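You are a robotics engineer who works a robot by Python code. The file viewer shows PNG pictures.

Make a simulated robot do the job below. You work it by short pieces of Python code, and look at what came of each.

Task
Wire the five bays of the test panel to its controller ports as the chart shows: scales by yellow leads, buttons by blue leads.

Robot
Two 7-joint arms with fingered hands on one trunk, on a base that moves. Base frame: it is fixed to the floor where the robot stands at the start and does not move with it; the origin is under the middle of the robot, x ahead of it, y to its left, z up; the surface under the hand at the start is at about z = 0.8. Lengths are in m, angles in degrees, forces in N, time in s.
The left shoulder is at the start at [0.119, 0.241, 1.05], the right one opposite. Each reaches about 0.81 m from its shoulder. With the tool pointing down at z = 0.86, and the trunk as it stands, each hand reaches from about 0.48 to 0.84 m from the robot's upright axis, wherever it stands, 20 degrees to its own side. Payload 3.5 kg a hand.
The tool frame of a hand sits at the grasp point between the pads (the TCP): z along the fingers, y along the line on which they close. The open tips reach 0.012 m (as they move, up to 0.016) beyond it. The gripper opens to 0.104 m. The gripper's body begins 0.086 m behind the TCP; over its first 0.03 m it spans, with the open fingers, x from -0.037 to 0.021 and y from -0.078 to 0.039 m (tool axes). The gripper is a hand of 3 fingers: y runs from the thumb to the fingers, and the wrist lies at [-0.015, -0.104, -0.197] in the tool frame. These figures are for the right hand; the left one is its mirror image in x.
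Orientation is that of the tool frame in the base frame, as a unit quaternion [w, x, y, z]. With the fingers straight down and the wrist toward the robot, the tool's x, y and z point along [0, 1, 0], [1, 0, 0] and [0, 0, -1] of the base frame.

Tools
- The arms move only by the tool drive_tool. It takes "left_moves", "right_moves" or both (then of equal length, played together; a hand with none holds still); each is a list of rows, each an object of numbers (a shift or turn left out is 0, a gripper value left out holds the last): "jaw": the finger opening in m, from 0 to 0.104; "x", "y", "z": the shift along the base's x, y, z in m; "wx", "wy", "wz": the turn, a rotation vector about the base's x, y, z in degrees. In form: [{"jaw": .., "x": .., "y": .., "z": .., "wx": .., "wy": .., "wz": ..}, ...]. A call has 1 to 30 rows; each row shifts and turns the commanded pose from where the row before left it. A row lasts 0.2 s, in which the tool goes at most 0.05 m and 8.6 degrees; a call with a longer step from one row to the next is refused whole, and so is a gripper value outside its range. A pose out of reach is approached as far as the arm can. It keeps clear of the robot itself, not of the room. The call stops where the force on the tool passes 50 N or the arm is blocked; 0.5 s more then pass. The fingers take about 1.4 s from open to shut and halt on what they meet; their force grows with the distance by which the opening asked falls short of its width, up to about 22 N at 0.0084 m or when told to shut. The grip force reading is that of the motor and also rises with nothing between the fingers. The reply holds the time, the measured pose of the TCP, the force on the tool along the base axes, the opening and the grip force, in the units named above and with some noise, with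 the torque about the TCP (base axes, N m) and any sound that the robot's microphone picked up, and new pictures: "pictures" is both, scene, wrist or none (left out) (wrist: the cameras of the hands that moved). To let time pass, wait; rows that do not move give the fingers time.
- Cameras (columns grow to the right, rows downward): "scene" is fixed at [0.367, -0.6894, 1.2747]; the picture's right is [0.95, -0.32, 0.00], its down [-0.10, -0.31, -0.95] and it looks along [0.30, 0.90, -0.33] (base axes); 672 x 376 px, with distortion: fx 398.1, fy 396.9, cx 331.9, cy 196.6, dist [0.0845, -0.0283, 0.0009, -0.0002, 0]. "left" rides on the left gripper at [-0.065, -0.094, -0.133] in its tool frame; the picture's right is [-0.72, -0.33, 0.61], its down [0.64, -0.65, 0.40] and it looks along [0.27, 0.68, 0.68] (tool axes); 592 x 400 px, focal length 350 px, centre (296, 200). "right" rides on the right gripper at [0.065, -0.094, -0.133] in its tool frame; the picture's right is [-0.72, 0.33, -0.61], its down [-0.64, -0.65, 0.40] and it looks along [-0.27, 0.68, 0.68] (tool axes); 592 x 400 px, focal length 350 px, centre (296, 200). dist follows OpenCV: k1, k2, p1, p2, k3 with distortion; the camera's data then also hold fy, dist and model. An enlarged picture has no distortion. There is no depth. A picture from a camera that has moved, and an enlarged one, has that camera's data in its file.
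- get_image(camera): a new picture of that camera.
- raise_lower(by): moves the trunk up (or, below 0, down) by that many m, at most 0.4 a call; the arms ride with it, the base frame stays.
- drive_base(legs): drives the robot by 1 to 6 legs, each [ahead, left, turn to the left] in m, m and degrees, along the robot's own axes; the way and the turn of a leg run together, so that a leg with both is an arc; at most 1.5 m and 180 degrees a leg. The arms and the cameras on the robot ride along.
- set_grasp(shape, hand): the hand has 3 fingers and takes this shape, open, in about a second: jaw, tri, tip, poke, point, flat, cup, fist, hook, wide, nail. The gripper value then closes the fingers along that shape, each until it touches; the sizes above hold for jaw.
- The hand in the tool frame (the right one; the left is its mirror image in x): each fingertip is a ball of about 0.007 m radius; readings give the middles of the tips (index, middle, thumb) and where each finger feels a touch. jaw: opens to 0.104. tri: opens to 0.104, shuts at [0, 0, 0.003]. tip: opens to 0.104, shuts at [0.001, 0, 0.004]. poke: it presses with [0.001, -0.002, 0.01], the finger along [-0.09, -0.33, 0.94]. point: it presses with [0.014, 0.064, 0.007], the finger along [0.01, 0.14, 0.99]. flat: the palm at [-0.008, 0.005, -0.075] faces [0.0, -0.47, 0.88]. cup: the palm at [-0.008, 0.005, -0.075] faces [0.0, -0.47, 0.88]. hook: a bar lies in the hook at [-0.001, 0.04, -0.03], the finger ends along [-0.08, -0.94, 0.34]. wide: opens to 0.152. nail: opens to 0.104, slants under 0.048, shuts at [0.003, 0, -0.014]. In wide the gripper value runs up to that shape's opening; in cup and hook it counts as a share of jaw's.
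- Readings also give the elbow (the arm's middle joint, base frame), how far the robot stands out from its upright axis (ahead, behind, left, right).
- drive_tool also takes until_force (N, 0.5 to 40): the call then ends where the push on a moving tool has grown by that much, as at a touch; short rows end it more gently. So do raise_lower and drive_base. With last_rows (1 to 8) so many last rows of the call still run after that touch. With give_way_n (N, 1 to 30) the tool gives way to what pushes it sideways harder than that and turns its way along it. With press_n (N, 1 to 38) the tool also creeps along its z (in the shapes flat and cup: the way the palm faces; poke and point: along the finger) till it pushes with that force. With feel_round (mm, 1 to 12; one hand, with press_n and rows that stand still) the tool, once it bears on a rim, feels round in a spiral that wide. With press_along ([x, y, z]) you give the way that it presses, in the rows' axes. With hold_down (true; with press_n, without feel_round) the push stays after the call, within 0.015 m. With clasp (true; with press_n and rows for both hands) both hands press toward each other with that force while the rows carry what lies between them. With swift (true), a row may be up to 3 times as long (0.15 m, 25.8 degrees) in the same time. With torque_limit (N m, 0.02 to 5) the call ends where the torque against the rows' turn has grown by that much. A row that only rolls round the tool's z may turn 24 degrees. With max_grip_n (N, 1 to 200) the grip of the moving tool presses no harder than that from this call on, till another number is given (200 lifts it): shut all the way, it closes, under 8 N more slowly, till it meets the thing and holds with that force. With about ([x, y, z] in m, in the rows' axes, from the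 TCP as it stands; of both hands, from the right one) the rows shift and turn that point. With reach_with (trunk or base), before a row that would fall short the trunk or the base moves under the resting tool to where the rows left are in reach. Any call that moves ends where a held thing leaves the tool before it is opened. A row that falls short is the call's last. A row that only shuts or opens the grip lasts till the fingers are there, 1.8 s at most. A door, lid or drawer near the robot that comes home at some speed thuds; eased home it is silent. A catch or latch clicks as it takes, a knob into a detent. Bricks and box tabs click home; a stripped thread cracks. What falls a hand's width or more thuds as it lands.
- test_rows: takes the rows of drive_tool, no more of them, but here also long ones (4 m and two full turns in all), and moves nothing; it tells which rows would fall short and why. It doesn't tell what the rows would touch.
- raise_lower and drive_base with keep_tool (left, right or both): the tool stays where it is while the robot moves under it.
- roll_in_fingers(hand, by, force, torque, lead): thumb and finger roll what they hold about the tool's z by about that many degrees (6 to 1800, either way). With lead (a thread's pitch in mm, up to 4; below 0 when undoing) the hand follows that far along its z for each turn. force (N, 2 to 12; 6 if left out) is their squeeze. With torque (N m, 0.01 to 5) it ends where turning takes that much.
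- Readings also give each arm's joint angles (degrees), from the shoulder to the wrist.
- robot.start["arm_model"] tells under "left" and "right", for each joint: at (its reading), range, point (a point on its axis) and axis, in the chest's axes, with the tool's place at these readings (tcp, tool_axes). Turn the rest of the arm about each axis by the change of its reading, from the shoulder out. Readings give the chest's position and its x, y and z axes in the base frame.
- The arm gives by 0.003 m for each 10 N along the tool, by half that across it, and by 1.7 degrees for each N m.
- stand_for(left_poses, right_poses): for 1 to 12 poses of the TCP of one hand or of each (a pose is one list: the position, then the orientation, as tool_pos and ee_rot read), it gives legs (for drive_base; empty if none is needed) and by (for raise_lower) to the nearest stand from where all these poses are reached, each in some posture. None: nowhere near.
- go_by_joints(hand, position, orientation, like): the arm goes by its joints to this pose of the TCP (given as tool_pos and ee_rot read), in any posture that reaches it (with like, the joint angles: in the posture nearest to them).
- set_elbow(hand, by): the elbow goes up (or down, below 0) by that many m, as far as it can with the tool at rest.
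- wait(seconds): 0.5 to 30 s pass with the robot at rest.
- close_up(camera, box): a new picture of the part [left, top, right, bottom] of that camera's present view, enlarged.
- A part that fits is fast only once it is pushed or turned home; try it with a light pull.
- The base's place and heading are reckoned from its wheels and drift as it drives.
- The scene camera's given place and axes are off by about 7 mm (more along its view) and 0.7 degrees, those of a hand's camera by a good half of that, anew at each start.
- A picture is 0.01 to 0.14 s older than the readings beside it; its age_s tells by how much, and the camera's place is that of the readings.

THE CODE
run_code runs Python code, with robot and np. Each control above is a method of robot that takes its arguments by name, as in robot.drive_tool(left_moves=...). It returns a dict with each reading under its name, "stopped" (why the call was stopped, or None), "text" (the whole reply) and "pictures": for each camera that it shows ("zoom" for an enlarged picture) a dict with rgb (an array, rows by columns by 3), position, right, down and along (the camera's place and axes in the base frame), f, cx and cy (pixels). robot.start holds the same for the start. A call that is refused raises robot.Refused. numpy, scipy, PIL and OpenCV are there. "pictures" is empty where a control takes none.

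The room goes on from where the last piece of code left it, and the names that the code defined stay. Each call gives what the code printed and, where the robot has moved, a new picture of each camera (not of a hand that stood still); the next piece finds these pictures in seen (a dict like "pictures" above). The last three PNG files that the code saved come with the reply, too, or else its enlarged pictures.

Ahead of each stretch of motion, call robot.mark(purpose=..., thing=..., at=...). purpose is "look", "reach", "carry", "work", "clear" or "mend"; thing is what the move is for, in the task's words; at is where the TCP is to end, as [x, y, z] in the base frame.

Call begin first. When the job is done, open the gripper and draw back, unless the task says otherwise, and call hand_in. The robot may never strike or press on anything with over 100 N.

Request:
begin()

```text
The code runs in /workdir/runs/start0.
clock: 0.0
left_tool_pos: [0.4544, 0.3739, 1.2064]
left_ee_rot: [0.0, 0.707, 0.707, -0.001]
left_force: [0.3, 1.0, 0.6]
left_ft_torque: [0.03, 0.01, 0.03]
left_grip_width: 0.1033
left_gripper_force: 0.1
left_shape: jaw
left_fingertips: [[-0.0058, 0.0588, 0.0036], [0.0111, 0.0591, 0.0039], [-0.0001, -0.0593, 0.0017]]
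left_joint angles: [147.9, 61.4, -69.0, 90.9, 92.9, -115.2, 30.6]
left_elbow: [0.2357, 0.4923, 1.1685]
right_tool_pos: [0.4835, 0.0268, 1.2664]
right_ee_rot: [0.0, 0.707, 0.707, 0.0]
right_force: [-0.1, -0.4, -0.1]
right_ft_torque: [0.0, 0.03, 0.01]
right_grip_width: 0.1035
right_gripper_force: 0.1
right_shape: jaw
right_fingertips: [[0.0063, 0.0583, 0.0036], [-0.0105, 0.0589, 0.0041], [0.0002, -0.0592, 0.0018]]
right_joint angles: [154.1, -5.1, -68.1, 50.3, -94.8, 113.0, -123.5]
right_elbow: [0.3118, -0.1866, 1.2806]
trunk travel left (down, up): [-0.15, 0.604]
robot x, y, heading: [0.0044, -0.0003, 0.1]
stands out: [0.56, 0.24, 0.561, 0.298]
chest position: [0.0999, -0.0002, 1.0557]
chest axes: [[0.9606, 0.0, -0.2779], [0.0, 1.0, 0.0], [0.2779, 0.0, 0.9606]]
at 0 s; pictures: scene, right, left
```

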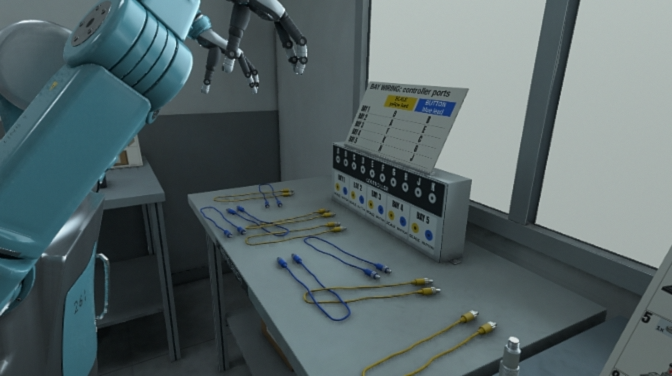

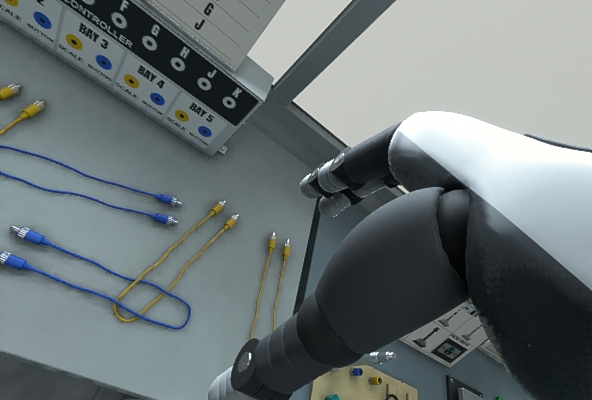

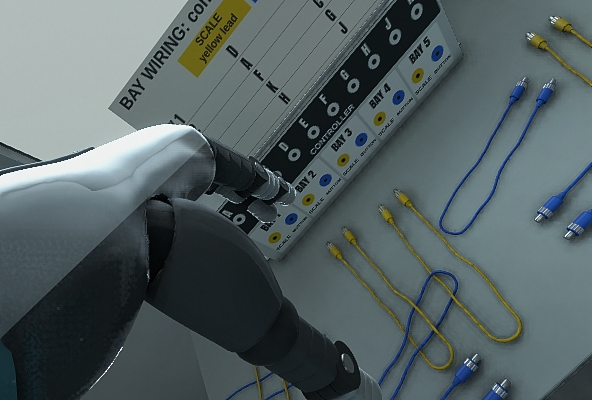

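```python
import numpy as np, cv2, json
from PIL import Image
S=robot.start
for k,v in S.items():
    if k not in('pictures','text','arm_model'): print(k,v)
for c,p in S['pictures'].items():
    print(c,{k:v for k,v in p.items() if k!='rgb'})
print(S['arm_model'])
r=robot.close_up(camera='scene',box=[330,70,490,190]); Image.fromarray(r['pictures']['zoom']['rgb']).save('a.png'); print(r['pictures']['zoom']['rgb'].shape)
r=robot.close_up(camera='scene',box=[320,135,480,270]); Image.fromarray(r['pictures']['zoom']['rgb']).save('b.png')
r=robot.close_up(camera='scene',box=[180,160,400,300]); Image.fromarray(r['pictures']['zoom']['rgb']).save('c.png')
```

```text
stopped None
clock 0.0
left_tool_pos [0.4544, 0.3739, 1.2064]
left_ee_rot [0.0, 0.707, 0.707, -0.001]
left_force [0.3, 1.0, 0.6]
left_ft_torque [0.03, 0.01, 0.03]
left_grip_width 0.1033
left_gripper_force 0.1
left_shape jaw
left_fingertips [[-0.0058, 0.0588, 0.0036], [0.0111, 0.0591, 0.0039], [-0.0001, -0.0593, 0.0017]]
left_joint angles [147.9, 61.4, -69.0, 90.9, 92.9, -115.2, 30.6]
left_elbow [0.2357, 0.4923, 1.1685]
right_tool_pos [0.4835, 0.0268, 1.2664]
right_ee_rot [0.0, 0.707, 0.707, 0.0]
right_force [-0.1, -0.4, -0.1]
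right_ft_torque [0.0, 0.03, 0.01]
right_grip_width 0.1035
right_gripper_force 0.1
right_shape jaw
right_fingertips [[0.0063, 0.0583, 0.0036], [-0.0105, 0.0589, 0.0041], [0.0002, -0.0592, 0.0018]]
right_joint angles [154.1, -5.1, -68.1, 50.3, -94.8, 113.0, -123.5]
right_elbow [0.3118, -0.1866, 1.2806]
trunk travel left (down, up) [-0.15, 0.604]
robot x, y, heading [0.0044, -0.0003, 0.1]
stands out [0.56, 0.24, 0.561, 0.298]
chest position [0.0999, -0.0002, 1.0557]
chest axes [[0.9606, 0.0, -0.2779], [0.0, 1.0, 0.0], [0.2779, 0.0, 0.9606]]
scene {'position': array([ 0.367 , -0.6894,  1.2747]), 'right': array([ 0.9469, -0.3215,  0.    ]), 'down': array([-0.1048, -0.3087, -0.9454]), 'along': array([ 0.3039,  0.8952, -0.326 ]), 'f': 398.1, 'cx': 331.9, 'cy': 196.6, 'fy': 396.9, 'dist': array([ 0.0845, -0.0283,  0.0009, -0.0002,  0.    ]), 'model': 'radial', 'age_s': 0.068}
right {'position': array([0.3907, 0.0919, 1.3973]), 'right': array([ 0.3284, -0.719 ,  0.6125]), 'down': array([-0.6522, -0.6417, -0.4035]), 'along': array([ 0.6832, -0.267 , -0.6797]), 'f': 350.2, 'cx': 296.0, 'cy': 200.0, 'age_s': 0.029}
left {'position': array([0.3599, 0.3096, 1.3388]), 'right': array([-0.3264, -0.7191, -0.6135]), 'down': array([-0.6531,  0.6407, -0.4036]), 'along': array([ 0.6833,  0.269 , -0.6788]), 'f': 350.2, 'cx': 296.0, 'cy': 200.0, 'age_s': 0.053}
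{'left': {'at': [147.9, 61.42, -68.96, 90.89, 92.94, -115.17, 30.56], 'range': [[-66.0, 170.0], [-23.0, 147.0], [-147.0, 147.0], [2.0, 144.0], [-164.0, 164.0], [-115.0, 115.0], [-172.0, 172.0]], 'point': [[0.02, 0.1735, 0.0], [0.02, 0.2405, 0.0], [0.043, 0.32, 0.0367], [0.1005, 0.4925, 0.1477], [0.1192, 0.4766, 0.238], [0.1433, 0.3895, 0.4043], [0.1873, 0.3895, 0.3713]], 'axis': [[0.0, -1.0, 0.0], [-0.8471, 0.0, 0.5314], [-0.2542, -0.8781, -0.4053], [0.9582, -0.1717, -0.229], [-0.1275, 0.46, -0.8787], [-0.3051, -0.8612, -0.4066], [-0.7999, 0.0001, 0.6001]], 'slides': [False, False, False, False, False, False, False], 'tcp': [0.2984, 0.3744, 0.2438], 'tool_axes': [[0.0, 1.0, -0.0002], [0.9607, 0.0001, 0.2777], [0.2777, -0.0002, -0.9607]]}, 'right': {'at': [154.1, -5.05, -68.12, 50.34, -94.84, 112.99, -123.49], 'range': [[-66.0, 170.0], [-23.0, 147.0], [-147.0, 147.0], [2.0, 144.0], [-164.0, 164.0], [-115.0, 115.0], [-172.0, 172.0]], 'point': [[0.02, -0.1735, 0.0], [0.02, -0.2405, 0.0], [0.0594, -0.2326, 0.0811], [0.1406, -0.1874, 0.2728], [0.1563, -0.134, 0.3481], [0.1548, 0.0113, 0.4694], [0.1988, 0.0113, 0.4364]], 'axis': [[0.0, -1.0, 0.0], [0.8996, 0.0, -0.4367], [0.435, 0.088, 0.8961], [-0.8205, -0.3711, 0.4348], [-0.0078, 0.7678, 0.6407], [-0.5003, 0.5517, -0.6673], [0.8001, 0.0, -0.5999]], 'slides': [False, False, False, False, False, False, False], 'tcp': [0.31, 0.0264, 0.3089], 'tool_axes': [[0.0, 1.0, 0.0], [0.9606, 0.0, 0.2779], [0.2779, 0.0, -0.9606]]}}
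(378, 672, 3)
at 0 s; pictures: a.png, b.png, c.png
```

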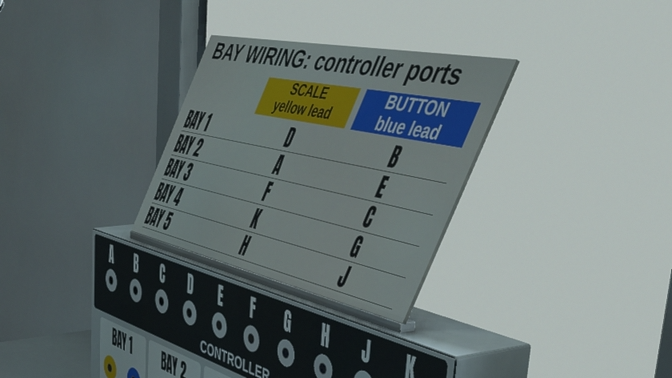

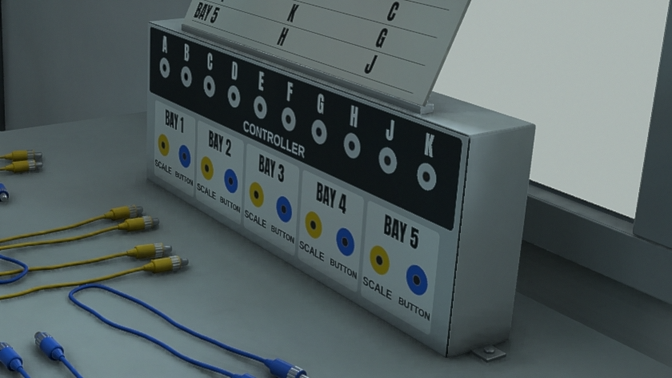

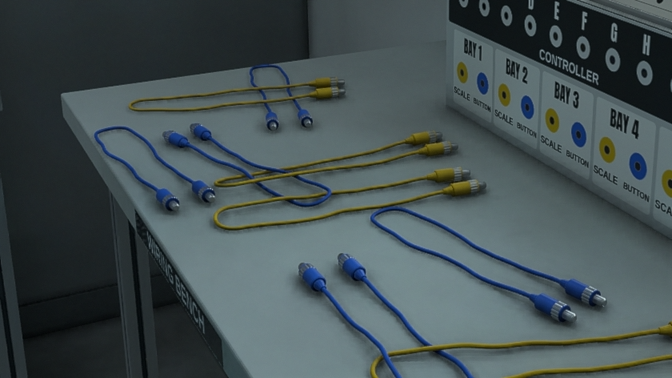

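```python
def cu(cam,box,name=None):
    r=robot.close_up(camera=cam,box=box); p=r['pictures']['zoom']
    if name: Image.fromarray(p['rgb']).save(name)
    return p
z1=cu('right',[130,170,260,260],'a.png')
z2=cu('right',[0,200,100,290],'b.png')
z3=cu('left',[490,140,592,260],'c.png')
print({k:v for k,v in z1.items() if k!='rgb'},z1['rgb'].shape)
```

```text
{'position': array([0.3907, 0.0919, 1.3973]), 'right': array([ 0.3284, -0.719 ,  0.6125]), 'down': array([-0.6522, -0.6417, -0.4035]), 'along': array([ 0.6832, -0.267 , -0.6797]), 'f': 1556.5, 'cx': 744.9, 'cy': 133.3, 'age_s': 0.029} (400, 592, 3)
at 0 s; pictures: a.png, b.png, c.png
```

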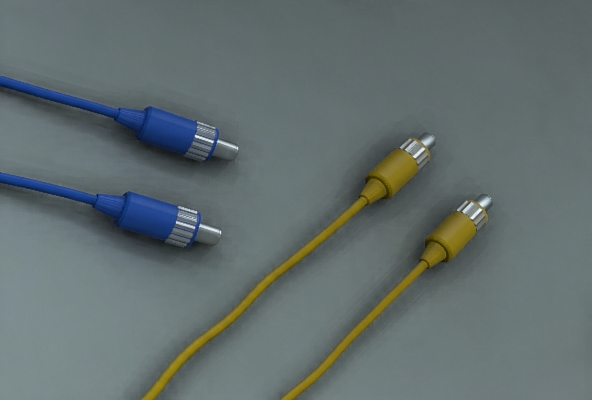

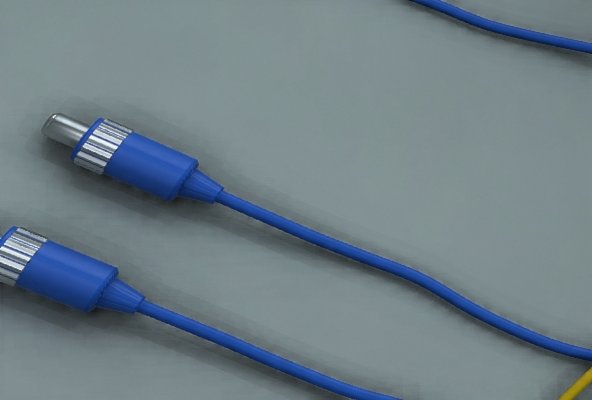

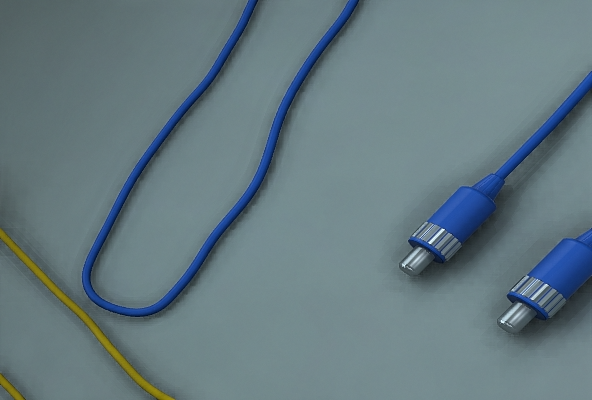

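```python
def ray(p,u,v):
    if 'dist' in p and p.get('dist') is not None and np.any(p['dist']):
        K=np.array([[p['f'],0,p['cx']],[0,p.get('fy',p['f']),p['cy']],[0,0,1]])
        x,y=cv2.undistortPoints(np.array([[[u,v]]],float),K,np.array(p['dist']))[0,0]
    else:
        x=(u-p['cx'])/p['f'];y=(v-p['cy'])/p.get('fy',p['f'])
    d=p['along']+x*p['right']+y*p['down']
    return np.array(p['position']),d/np.linalg.norm(d)
def proj(p,X):
    X=np.asarray(X,float)-p['position']
    z=X@p['along'];x=X@p['right']/z;y=X@p['down']/z
    if 'dist' in p and p.get('dist') is not None and np.any(p['dist']):
        k1,k2,p1,p2,k3=p['dist'];r2=x*x+y*y;s=1+k1*r2+k2*r2**2+k3*r2**3
        x,y=x*s+2*p1*x*y+p2*(r2+2*x*x),y*s+p1*(r2+2*y*y)+2*p2*x*y
    return np.stack([p['f']*x+p['cx'],p.get('fy',p['f'])*y+p['cy']],-1)
def hit(p,u,v,z,ax=2):
    o,d=ray(p,u,v);return o+d*(z-o[ax])/d[ax]
def tri(rays):
    A=np.zeros((3,3));b=np.zeros(3)
    for o,d in rays:
        M=np.eye(3)-np.outer(d,d);A+=M;b+=M@o
    X=np.linalg.solve(A,b)
    return X,[np.linalg.norm(np.cross(X-o,d)) for o,d in rays]
def mosaic(cam,n=4,rng=None):
    # high-res undistorted picture
    W,H=(672,376) if cam=='scene' else (592,400)
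    tiles=[]
    for i in range(n):
        for j in range(n):
            b=[W*j/n,H*i/n,W*(j+1)/n,H*(i+1)/n]
            if rng is not None and (b[2]<=rng[0] or b[0]>=rng[2] or b[3]<=rng[1] or b[1]>=rng[3]): continue
            tiles.append(cu(cam,[int(x) for x in b]))
    f=max(t['f'] for t in tiles); t=tiles[0]
    f0=398.1 if cam=='scene' else 350.2
    s=f/f0; big=np.zeros((int(H*s),int(W*s),3),np.uint8)
    P=dict(position=t['position'],right=t['right'],down=t['down'],along=t['along'],f=f,cx=(331.9 if cam=='scene' else 296)*s,cy=(196.6 if cam=='scene' else 200)*s)
    for t in tiles:
        k=f/t['f']; M=np.array([[k,0,P['cx']-k*t['cx']],[0,k,P['cy']-k*t['cy']]])
        w=cv2.warpAffine(t['rgb'],M,big.shape[1::-1],flags=cv2.INTER_LINEAR,borderMode=cv2.BORDER_REPLICATE)
        m=cv2.warpAffine(np.ones(t['rgb'].shape[:2],np.uint8),M,big.shape[1::-1],flags=cv2.INTER_NEAREST)>0
        big[m]=w[m]
    P['rgb']=big
    return P
M0={c:mosaic(c) for c in ['scene','right','left']}
for c,n in zip(M0,'abc'):
    print(c,M0[c]['rgb'].shape,M0[c]['f'],M0[c]['cx'],M0[c]['cy']); Image.fromarray(M0[c]['rgb']).save(n+'.png')
```

```text
scene (1532, 2739, 3) 1623.0 1353.11152976639 801.5116804822908
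right (1600, 2368, 3) 1400.8 1184.0 800.0
left (1600, 2368, 3) 1400.8 1184.0 800.0
at 0 s; pictures: none, as the robot has not moved
```

View /workdir/runs/start0/a.png

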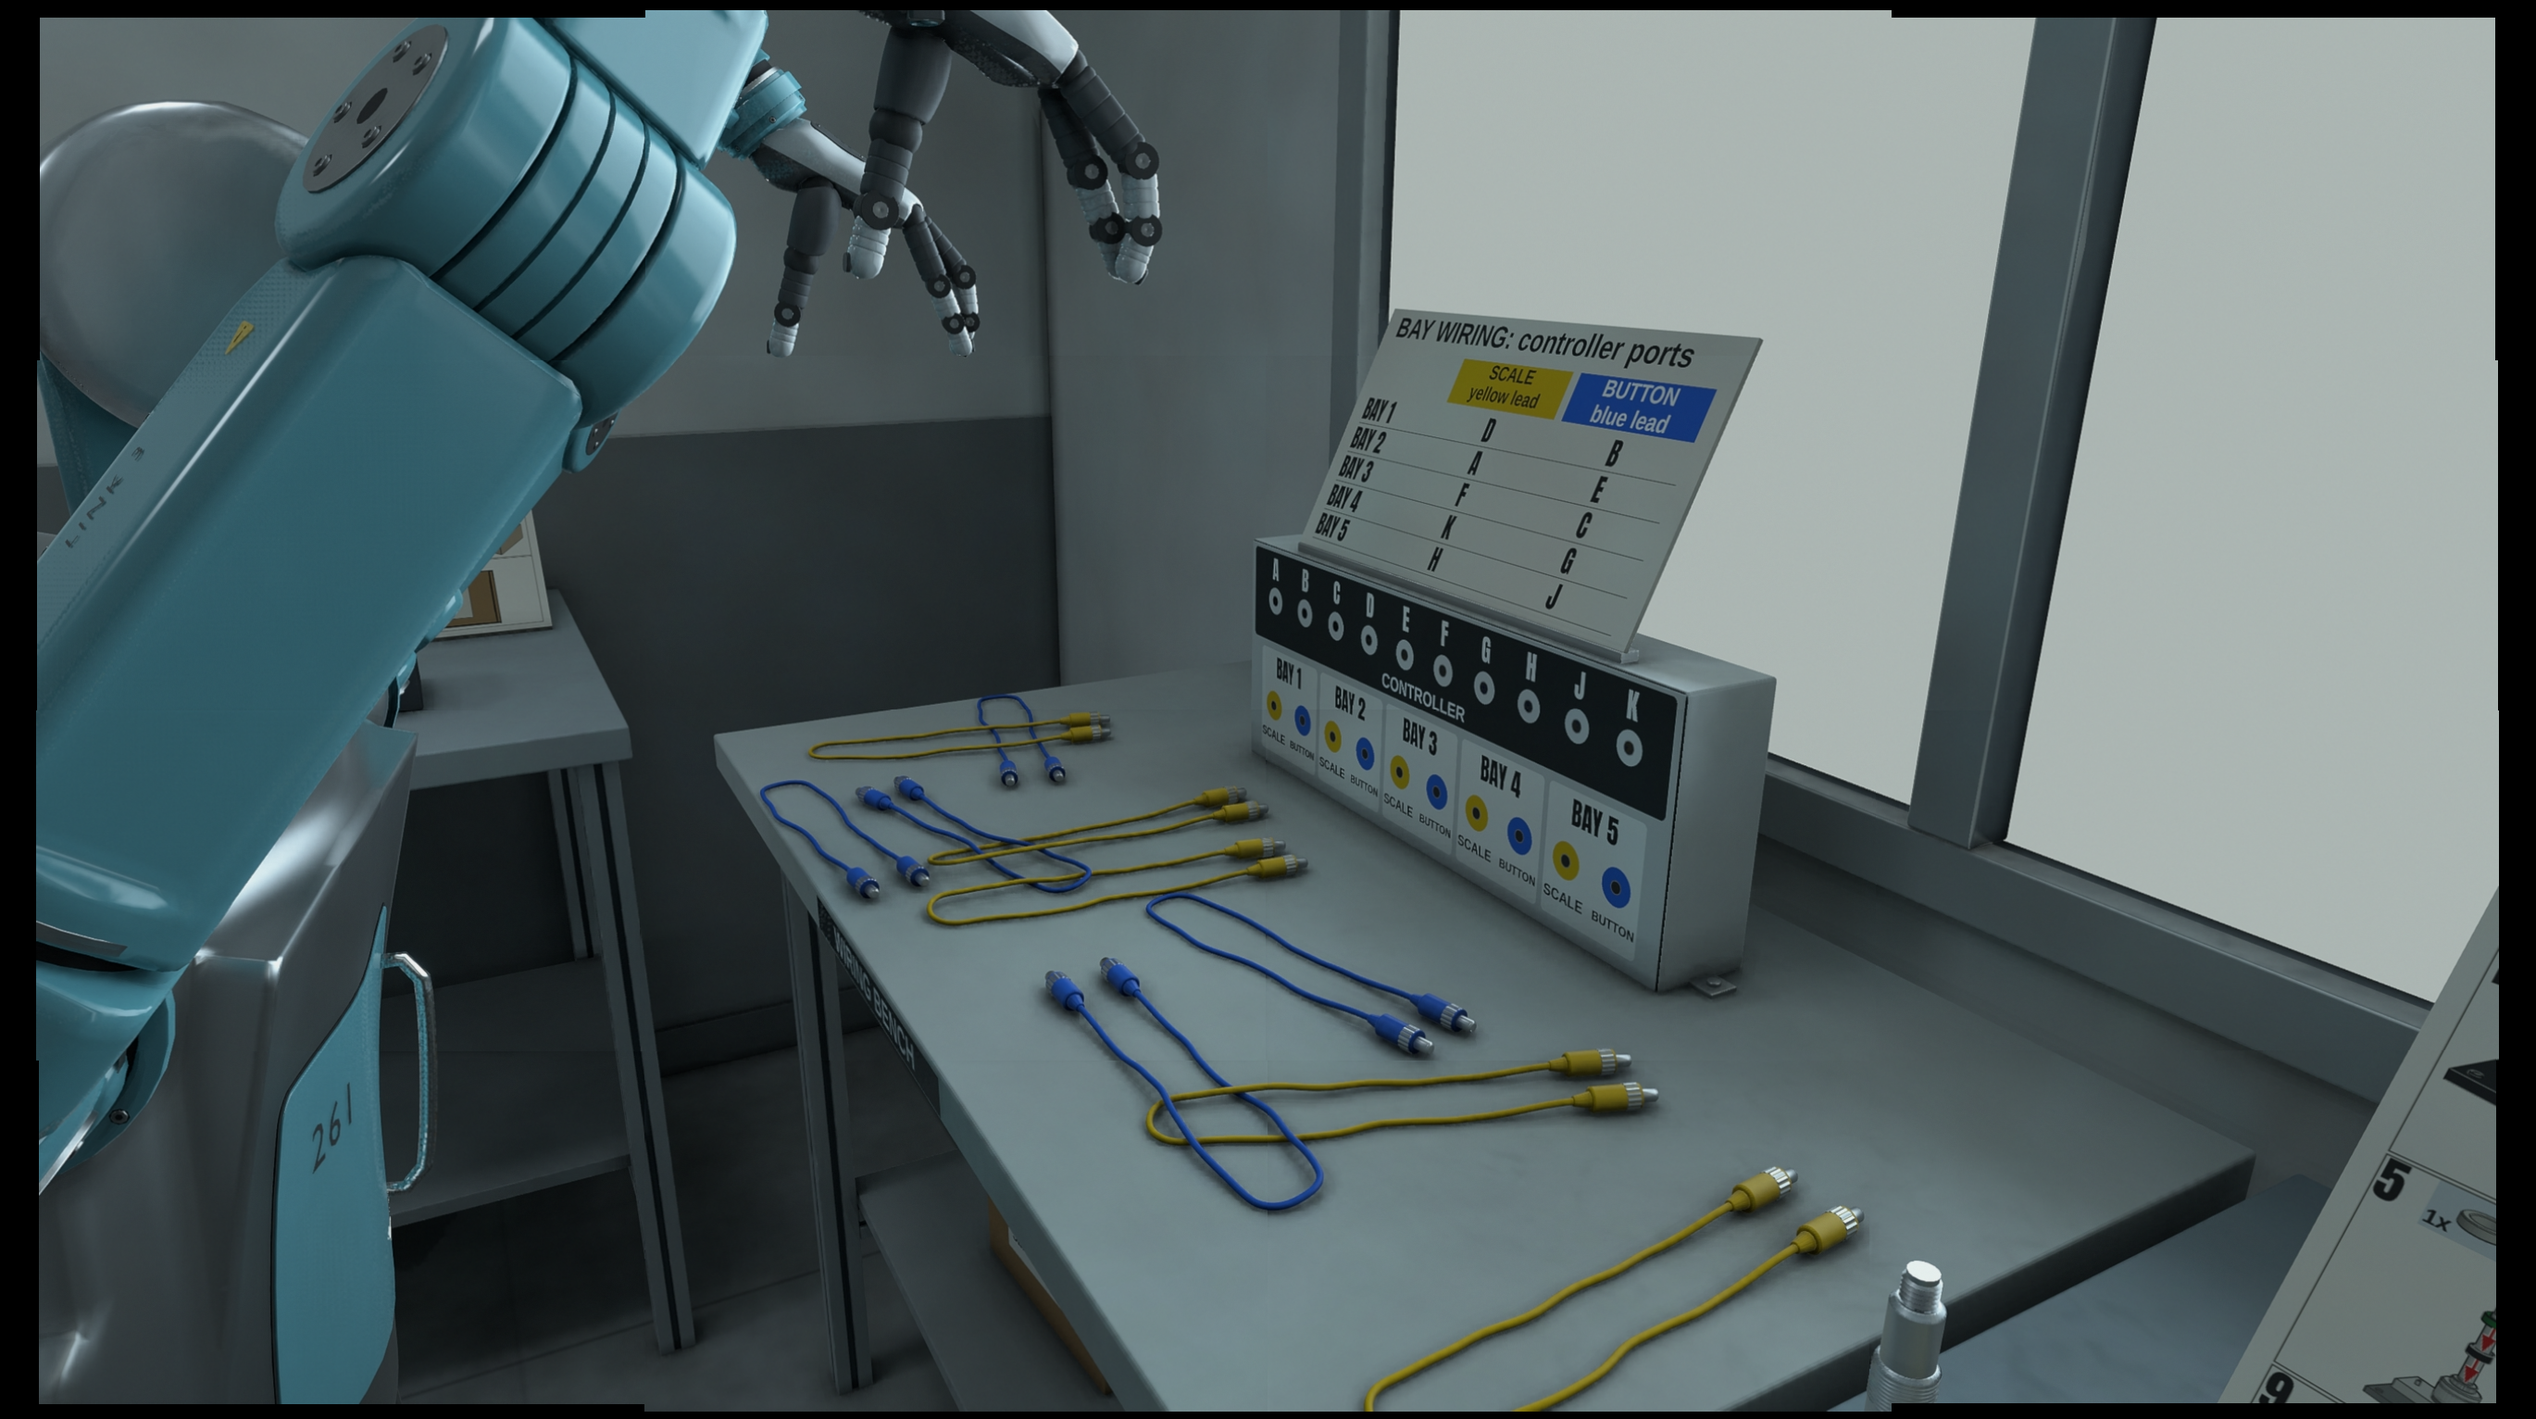

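View /workdir/runs/start0/b.png

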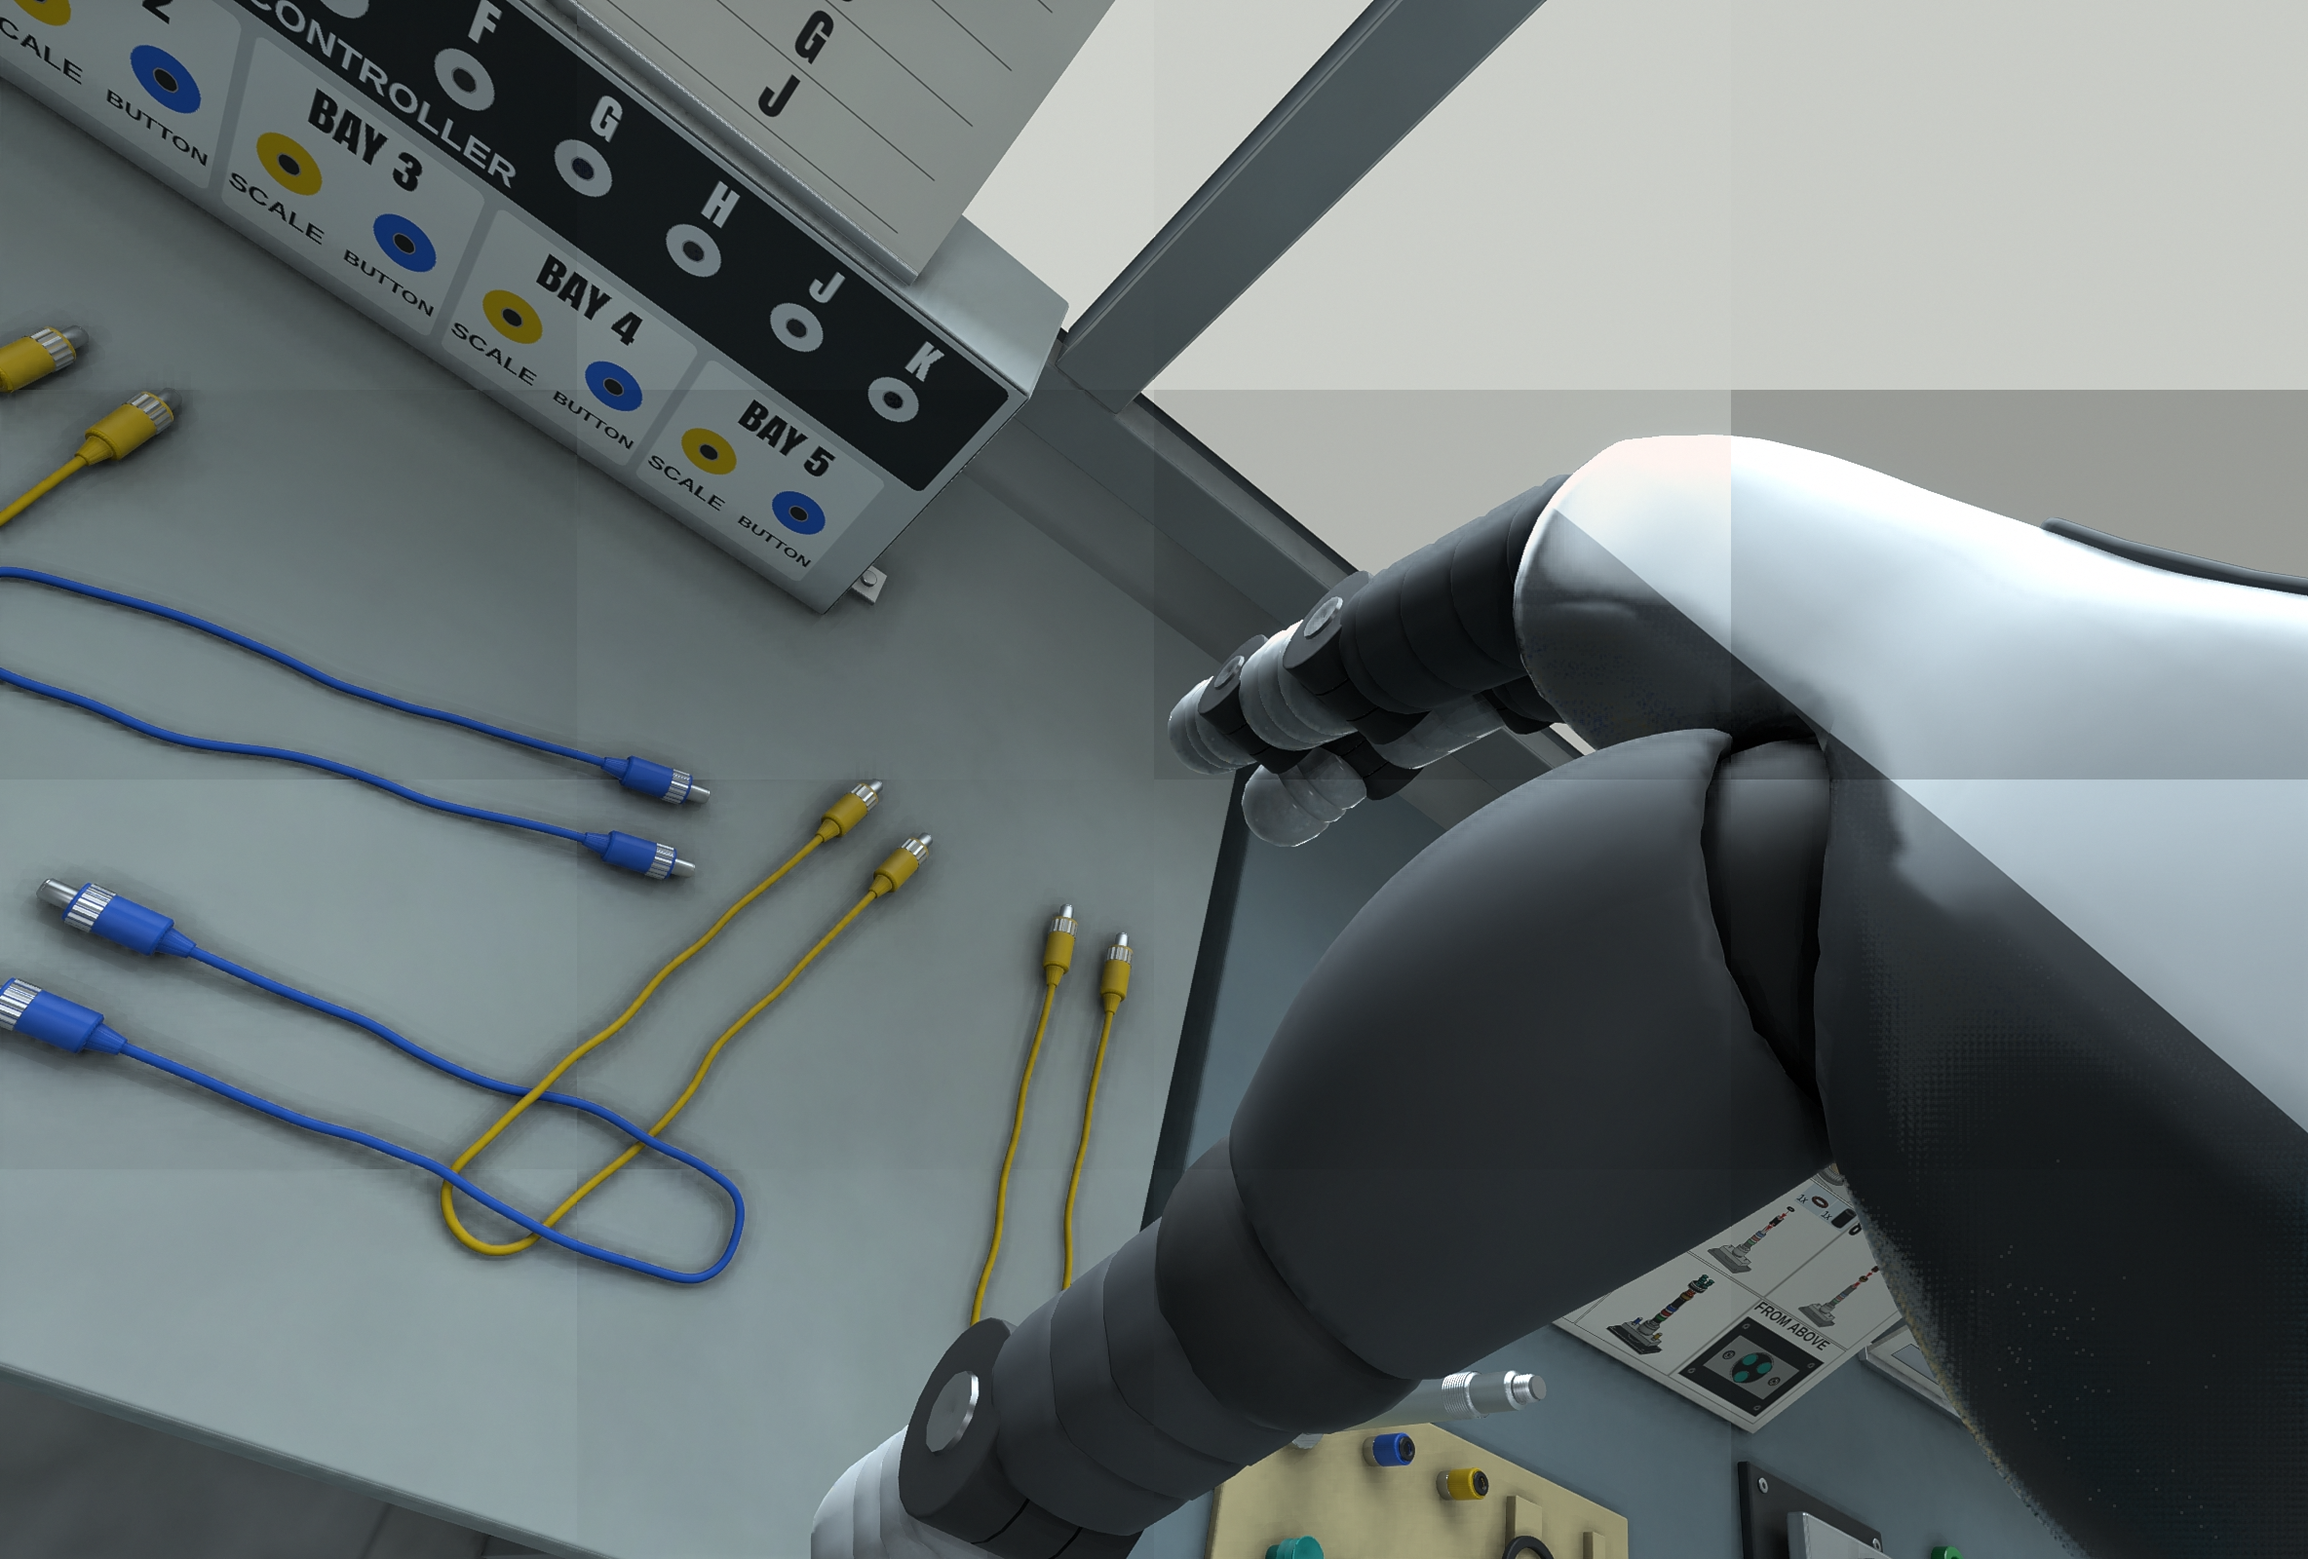

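View /workdir/runs/start0/c.png

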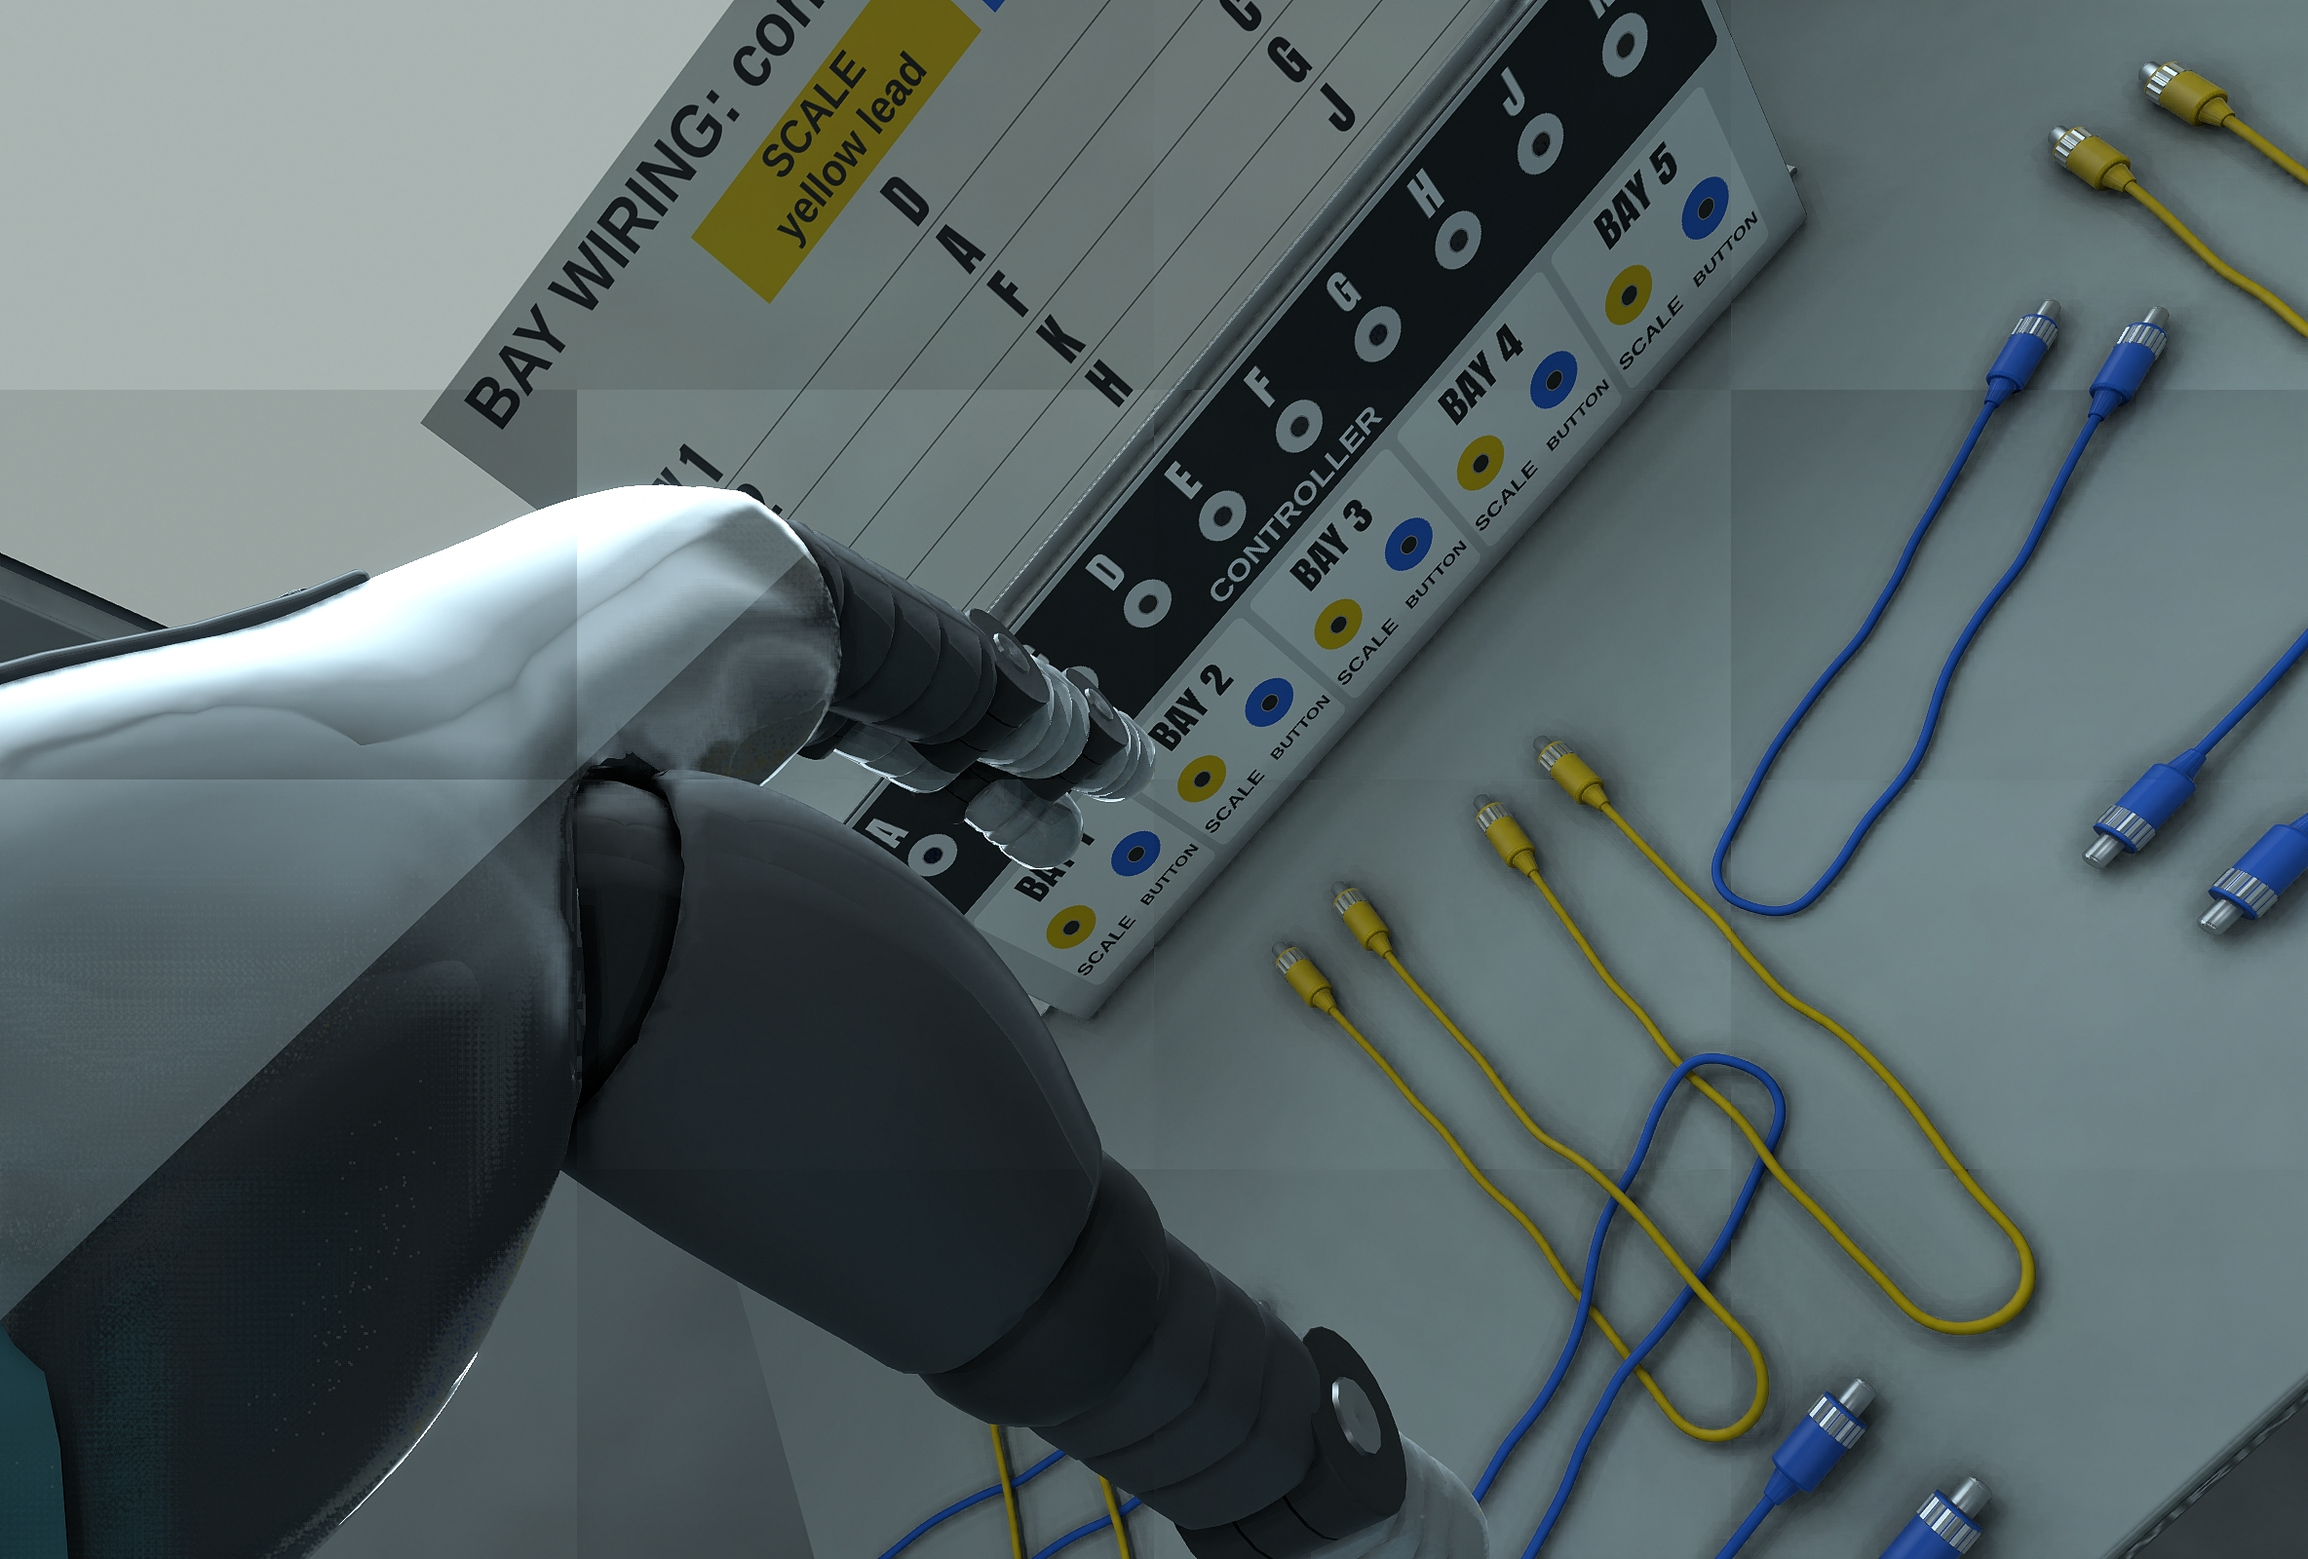

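```python
sc={'A':(1295,609),'B':(1325,622),'C':(1357,635),'D':(1390,649),'E':(1427,664),'F':(1465,681),'G':(1507,698),'H':(1552,717),'J':(1601,737),'K':(1654,759),
'S1':(1294,716),'B1':(1323,731),'S2':(1353,747),'B2':(1386,765),'S3':(1421,783),'B3':(1459,804),'S4':(1499,825),'B4':(1543,848),'S5':(1590,873),'B5':(1641,901)}
ri={'B2':(167,79),'S3':(291,165),'B3':(407,245),'S4':(516,319),'B4':(618,389),'S5':(713,454),'B5':(804,516),'F':(467,79),'G':(587,169),'H':(698,252),'J':(802,329),'K':(899,402)}
le={'A':(939,861),'D':(1155,608),'E':(1231,519),'F':(1308,429),'G':(1387,336),'H':(1468,241),'J':(1551,145),'K':(1636,45),'S1':(1078,933),'B1':(1143,859),'S2':(1210,784),'B2':(1278,707),'S3':(1347,628),'B3':(1418,548),'S4':(1490,466),'B4':(1564,382),'S5':(1640,297),'B5':(1717,209)}
def refine_hole(img,u,v,R=9):
    # centroid of dark hole
    g=img.astype(float).max(2)
    for it in range(3):
        u0,v0=int(round(u)),int(round(v))
        w=g[v0-R-4:v0+R+5,u0-R-4:u0+R+5]
        c=w[R+2:R+7,R+2:R+7].mean(); hi=np.percentile(w,75)
        m=(w<(c+hi)/2).astype(np.uint8)
        n,lab=cv2.connectedComponents(m,connectivity=4)
        l=lab[R+4,R+4]
        if l==0: return u,v
        yy,xx=np.nonzero(lab==l)
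        u,v=u0-R-4+xx.mean(),v0-R-4+yy.mean()
    return u,v
obs0={}
for c,d,s in(('scene',sc,2739/2576),('right',ri,2368/2324),('left',le,2368/2324)):
    obs0[c]={}
    for k,(u,v) in d.items():
        uu,vv=refine_hole(M0[c]['rgb'],u*s,v*s,R=7 if c=='scene' else 11)
        if abs(uu-u*s)+abs(vv-v*s)>3: print(c,k,uu-u*s,vv-v*s); 
        obs0[c][k]=(uu,vv)
for k in sc:
    rs=[ray(M0[c],*obs0[c][k]) for c in obs0 if k in obs0[c]]
    if len(rs)>1:
        X,e=tri(rs); print(k,X.round(4),np.round(e,4))
```

```text
A [0.8204 0.5859 0.9451] [0.0016 0.0016]
D [0.8475 0.4296 0.9454] [0.0017 0.0017]
E [0.8567 0.3777 0.9455] [0.0018 0.0018]
F [0.8692 0.3293 0.9476] [0.0019 0.0083 0.0065]
G [0.8784 0.2773 0.9476] [0.0018 0.0081 0.0065]
H [0.8874 0.2252 0.9477] [0.0015 0.0079 0.0065]
J [0.8967 0.1733 0.9477] [0.0014 0.0078 0.0065]
K [0.9058 0.1215 0.9477] [0.0012 0.0077 0.0066]
S1 [0.8192 0.5862 0.8438] [0.0018 0.0018]
B1 [0.8283 0.534  0.8442] [0.002 0.002]
S2 [0.8373 0.4819 0.8444] [0.002 0.002]
B2 [0.8501 0.4341 0.8462] [0.0019 0.0086 0.0069]
S3 [0.8594 0.382  0.8461] [0.0017 0.0085 0.0069]
B3 [0.8686 0.3299 0.8462] [0.0017 0.0084 0.0068]
S4 [0.8777 0.2778 0.8462] [0.0016 0.0082 0.0068]
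B4 [0.887  0.2259 0.8462] [0.0015 0.0081 0.0067]
S5 [0.8961 0.174  0.8463] [0.0014 0.008  0.0067]
B5 [0.9054 0.122  0.8462] [0.0013 0.008  0.0067]
at 0 s; pictures: none, as the robot has not moved
```

```python
ss=2739/2576; sr=2368/2324
pts={'bl_tip1':dict(scene=(1498,1043),right=(714,802),left=(2067,304)),
'bl_tip2':dict(scene=(1454,1065),right=(699,877),left=(2175,311)),
'bl_rel1':dict(scene=(1439,1016),right=(609,767),left=(2006,408)),
'bl_rel2':dict(scene=(1394,1035),right=(589,844),left=(2110,421)),
'y_rel1':dict(scene=(1574,1081),right=(828,843),left=(2146,187)),
'y_rel2':dict(scene=(1599,1117),right=(882,899),left=(2246,122)),
'b_rel':dict(scene=(1153,1006),right=(194,957),left=(2215,756)),
'y3_rel':dict(scene=(1268,884),right=(78,465),left=(1616,812)),
'corner':dict(scene=(1683,1005),right=(828,617),left=(1819,216)),
}
for k,d in pts.items():
    rs=[ray(M0[c],u*(ss if c=='scene' else sr),v*(ss if c=='scene' else sr)) for c,(u,v) in d.items()]
    X,e=tri(rs); print(k,X.round(4),np.round(e,4))
def topview(p,z,xr=(0.3,1.1),yr=(-0.35,1.0),res=0.0007):
    xs=np.arange(xr[1],xr[0],-res); ys=np.arange(yr[1],yr[0],-res)
    X=np.stack([*np.meshgrid(xs,ys,indexing='ij'),np.full((len(xs),len(ys)),z)],-1)
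    uv=proj(p,X).astype(np.float32)
    im=cv2.remap(p['rgb'],uv[...,0],uv[...,1],cv2.INTER_LINEAR)
    im[((X-p['position'])@p['along'])<0.02]=0
    im=np.ascontiguousarray(im)
    for x in np.arange(np.ceil(xr[0]*10)/10,xr[1],0.1):
        r=int((xr[1]-x)/res); cv2.line(im,(0,r),(im.shape[1],r),(255,255,255),1); cv2.putText(im,'%.1f'%x,(2,r-3),0,0.6,(255,0,0),2)
    for y in np.arange(np.ceil(yr[0]*10)/10,yr[1],0.1):
        r=int((yr[1]-y)/res); cv2.line(im,(r,0),(r,im.shape[0]),(255,255,255),1); cv2.putText(im,'%.1f'%y,(r+2,18),0,0.6,(255,0,0),2)
    return im
Image.fromarray(topview(M0['scene'],0.79)).save('a.png')
```

```text
bl_tip1 [0.7707 0.0622 0.7941] [0.0004 0.0067 0.0064]
bl_tip2 [0.7329 0.0457 0.7949] [0.0004 0.0062 0.0058]
bl_rel1 [0.7514 0.1092 0.7918] [0.0006 0.0069 0.0071]
bl_rel2 [0.713  0.0931 0.7934] [0.0005 0.0061 0.0063]
y_rel1 [0.7926 0.006  0.7946] [0.0001 0.0073 0.0072]
y_rel2 [ 0.7863 -0.0333  0.7944] [0.0003 0.0075 0.0078]
b_rel [0.577  0.1713 0.798 ] [0.0006 0.0052 0.0051]
y3_rel [0.7111 0.3401 0.794 ] [0.0016 0.0061 0.0064]
corner [0.9151 0.0781 0.788 ] [0.0008 0.008  0.0073]
at 0 s; pictures: a.png
```

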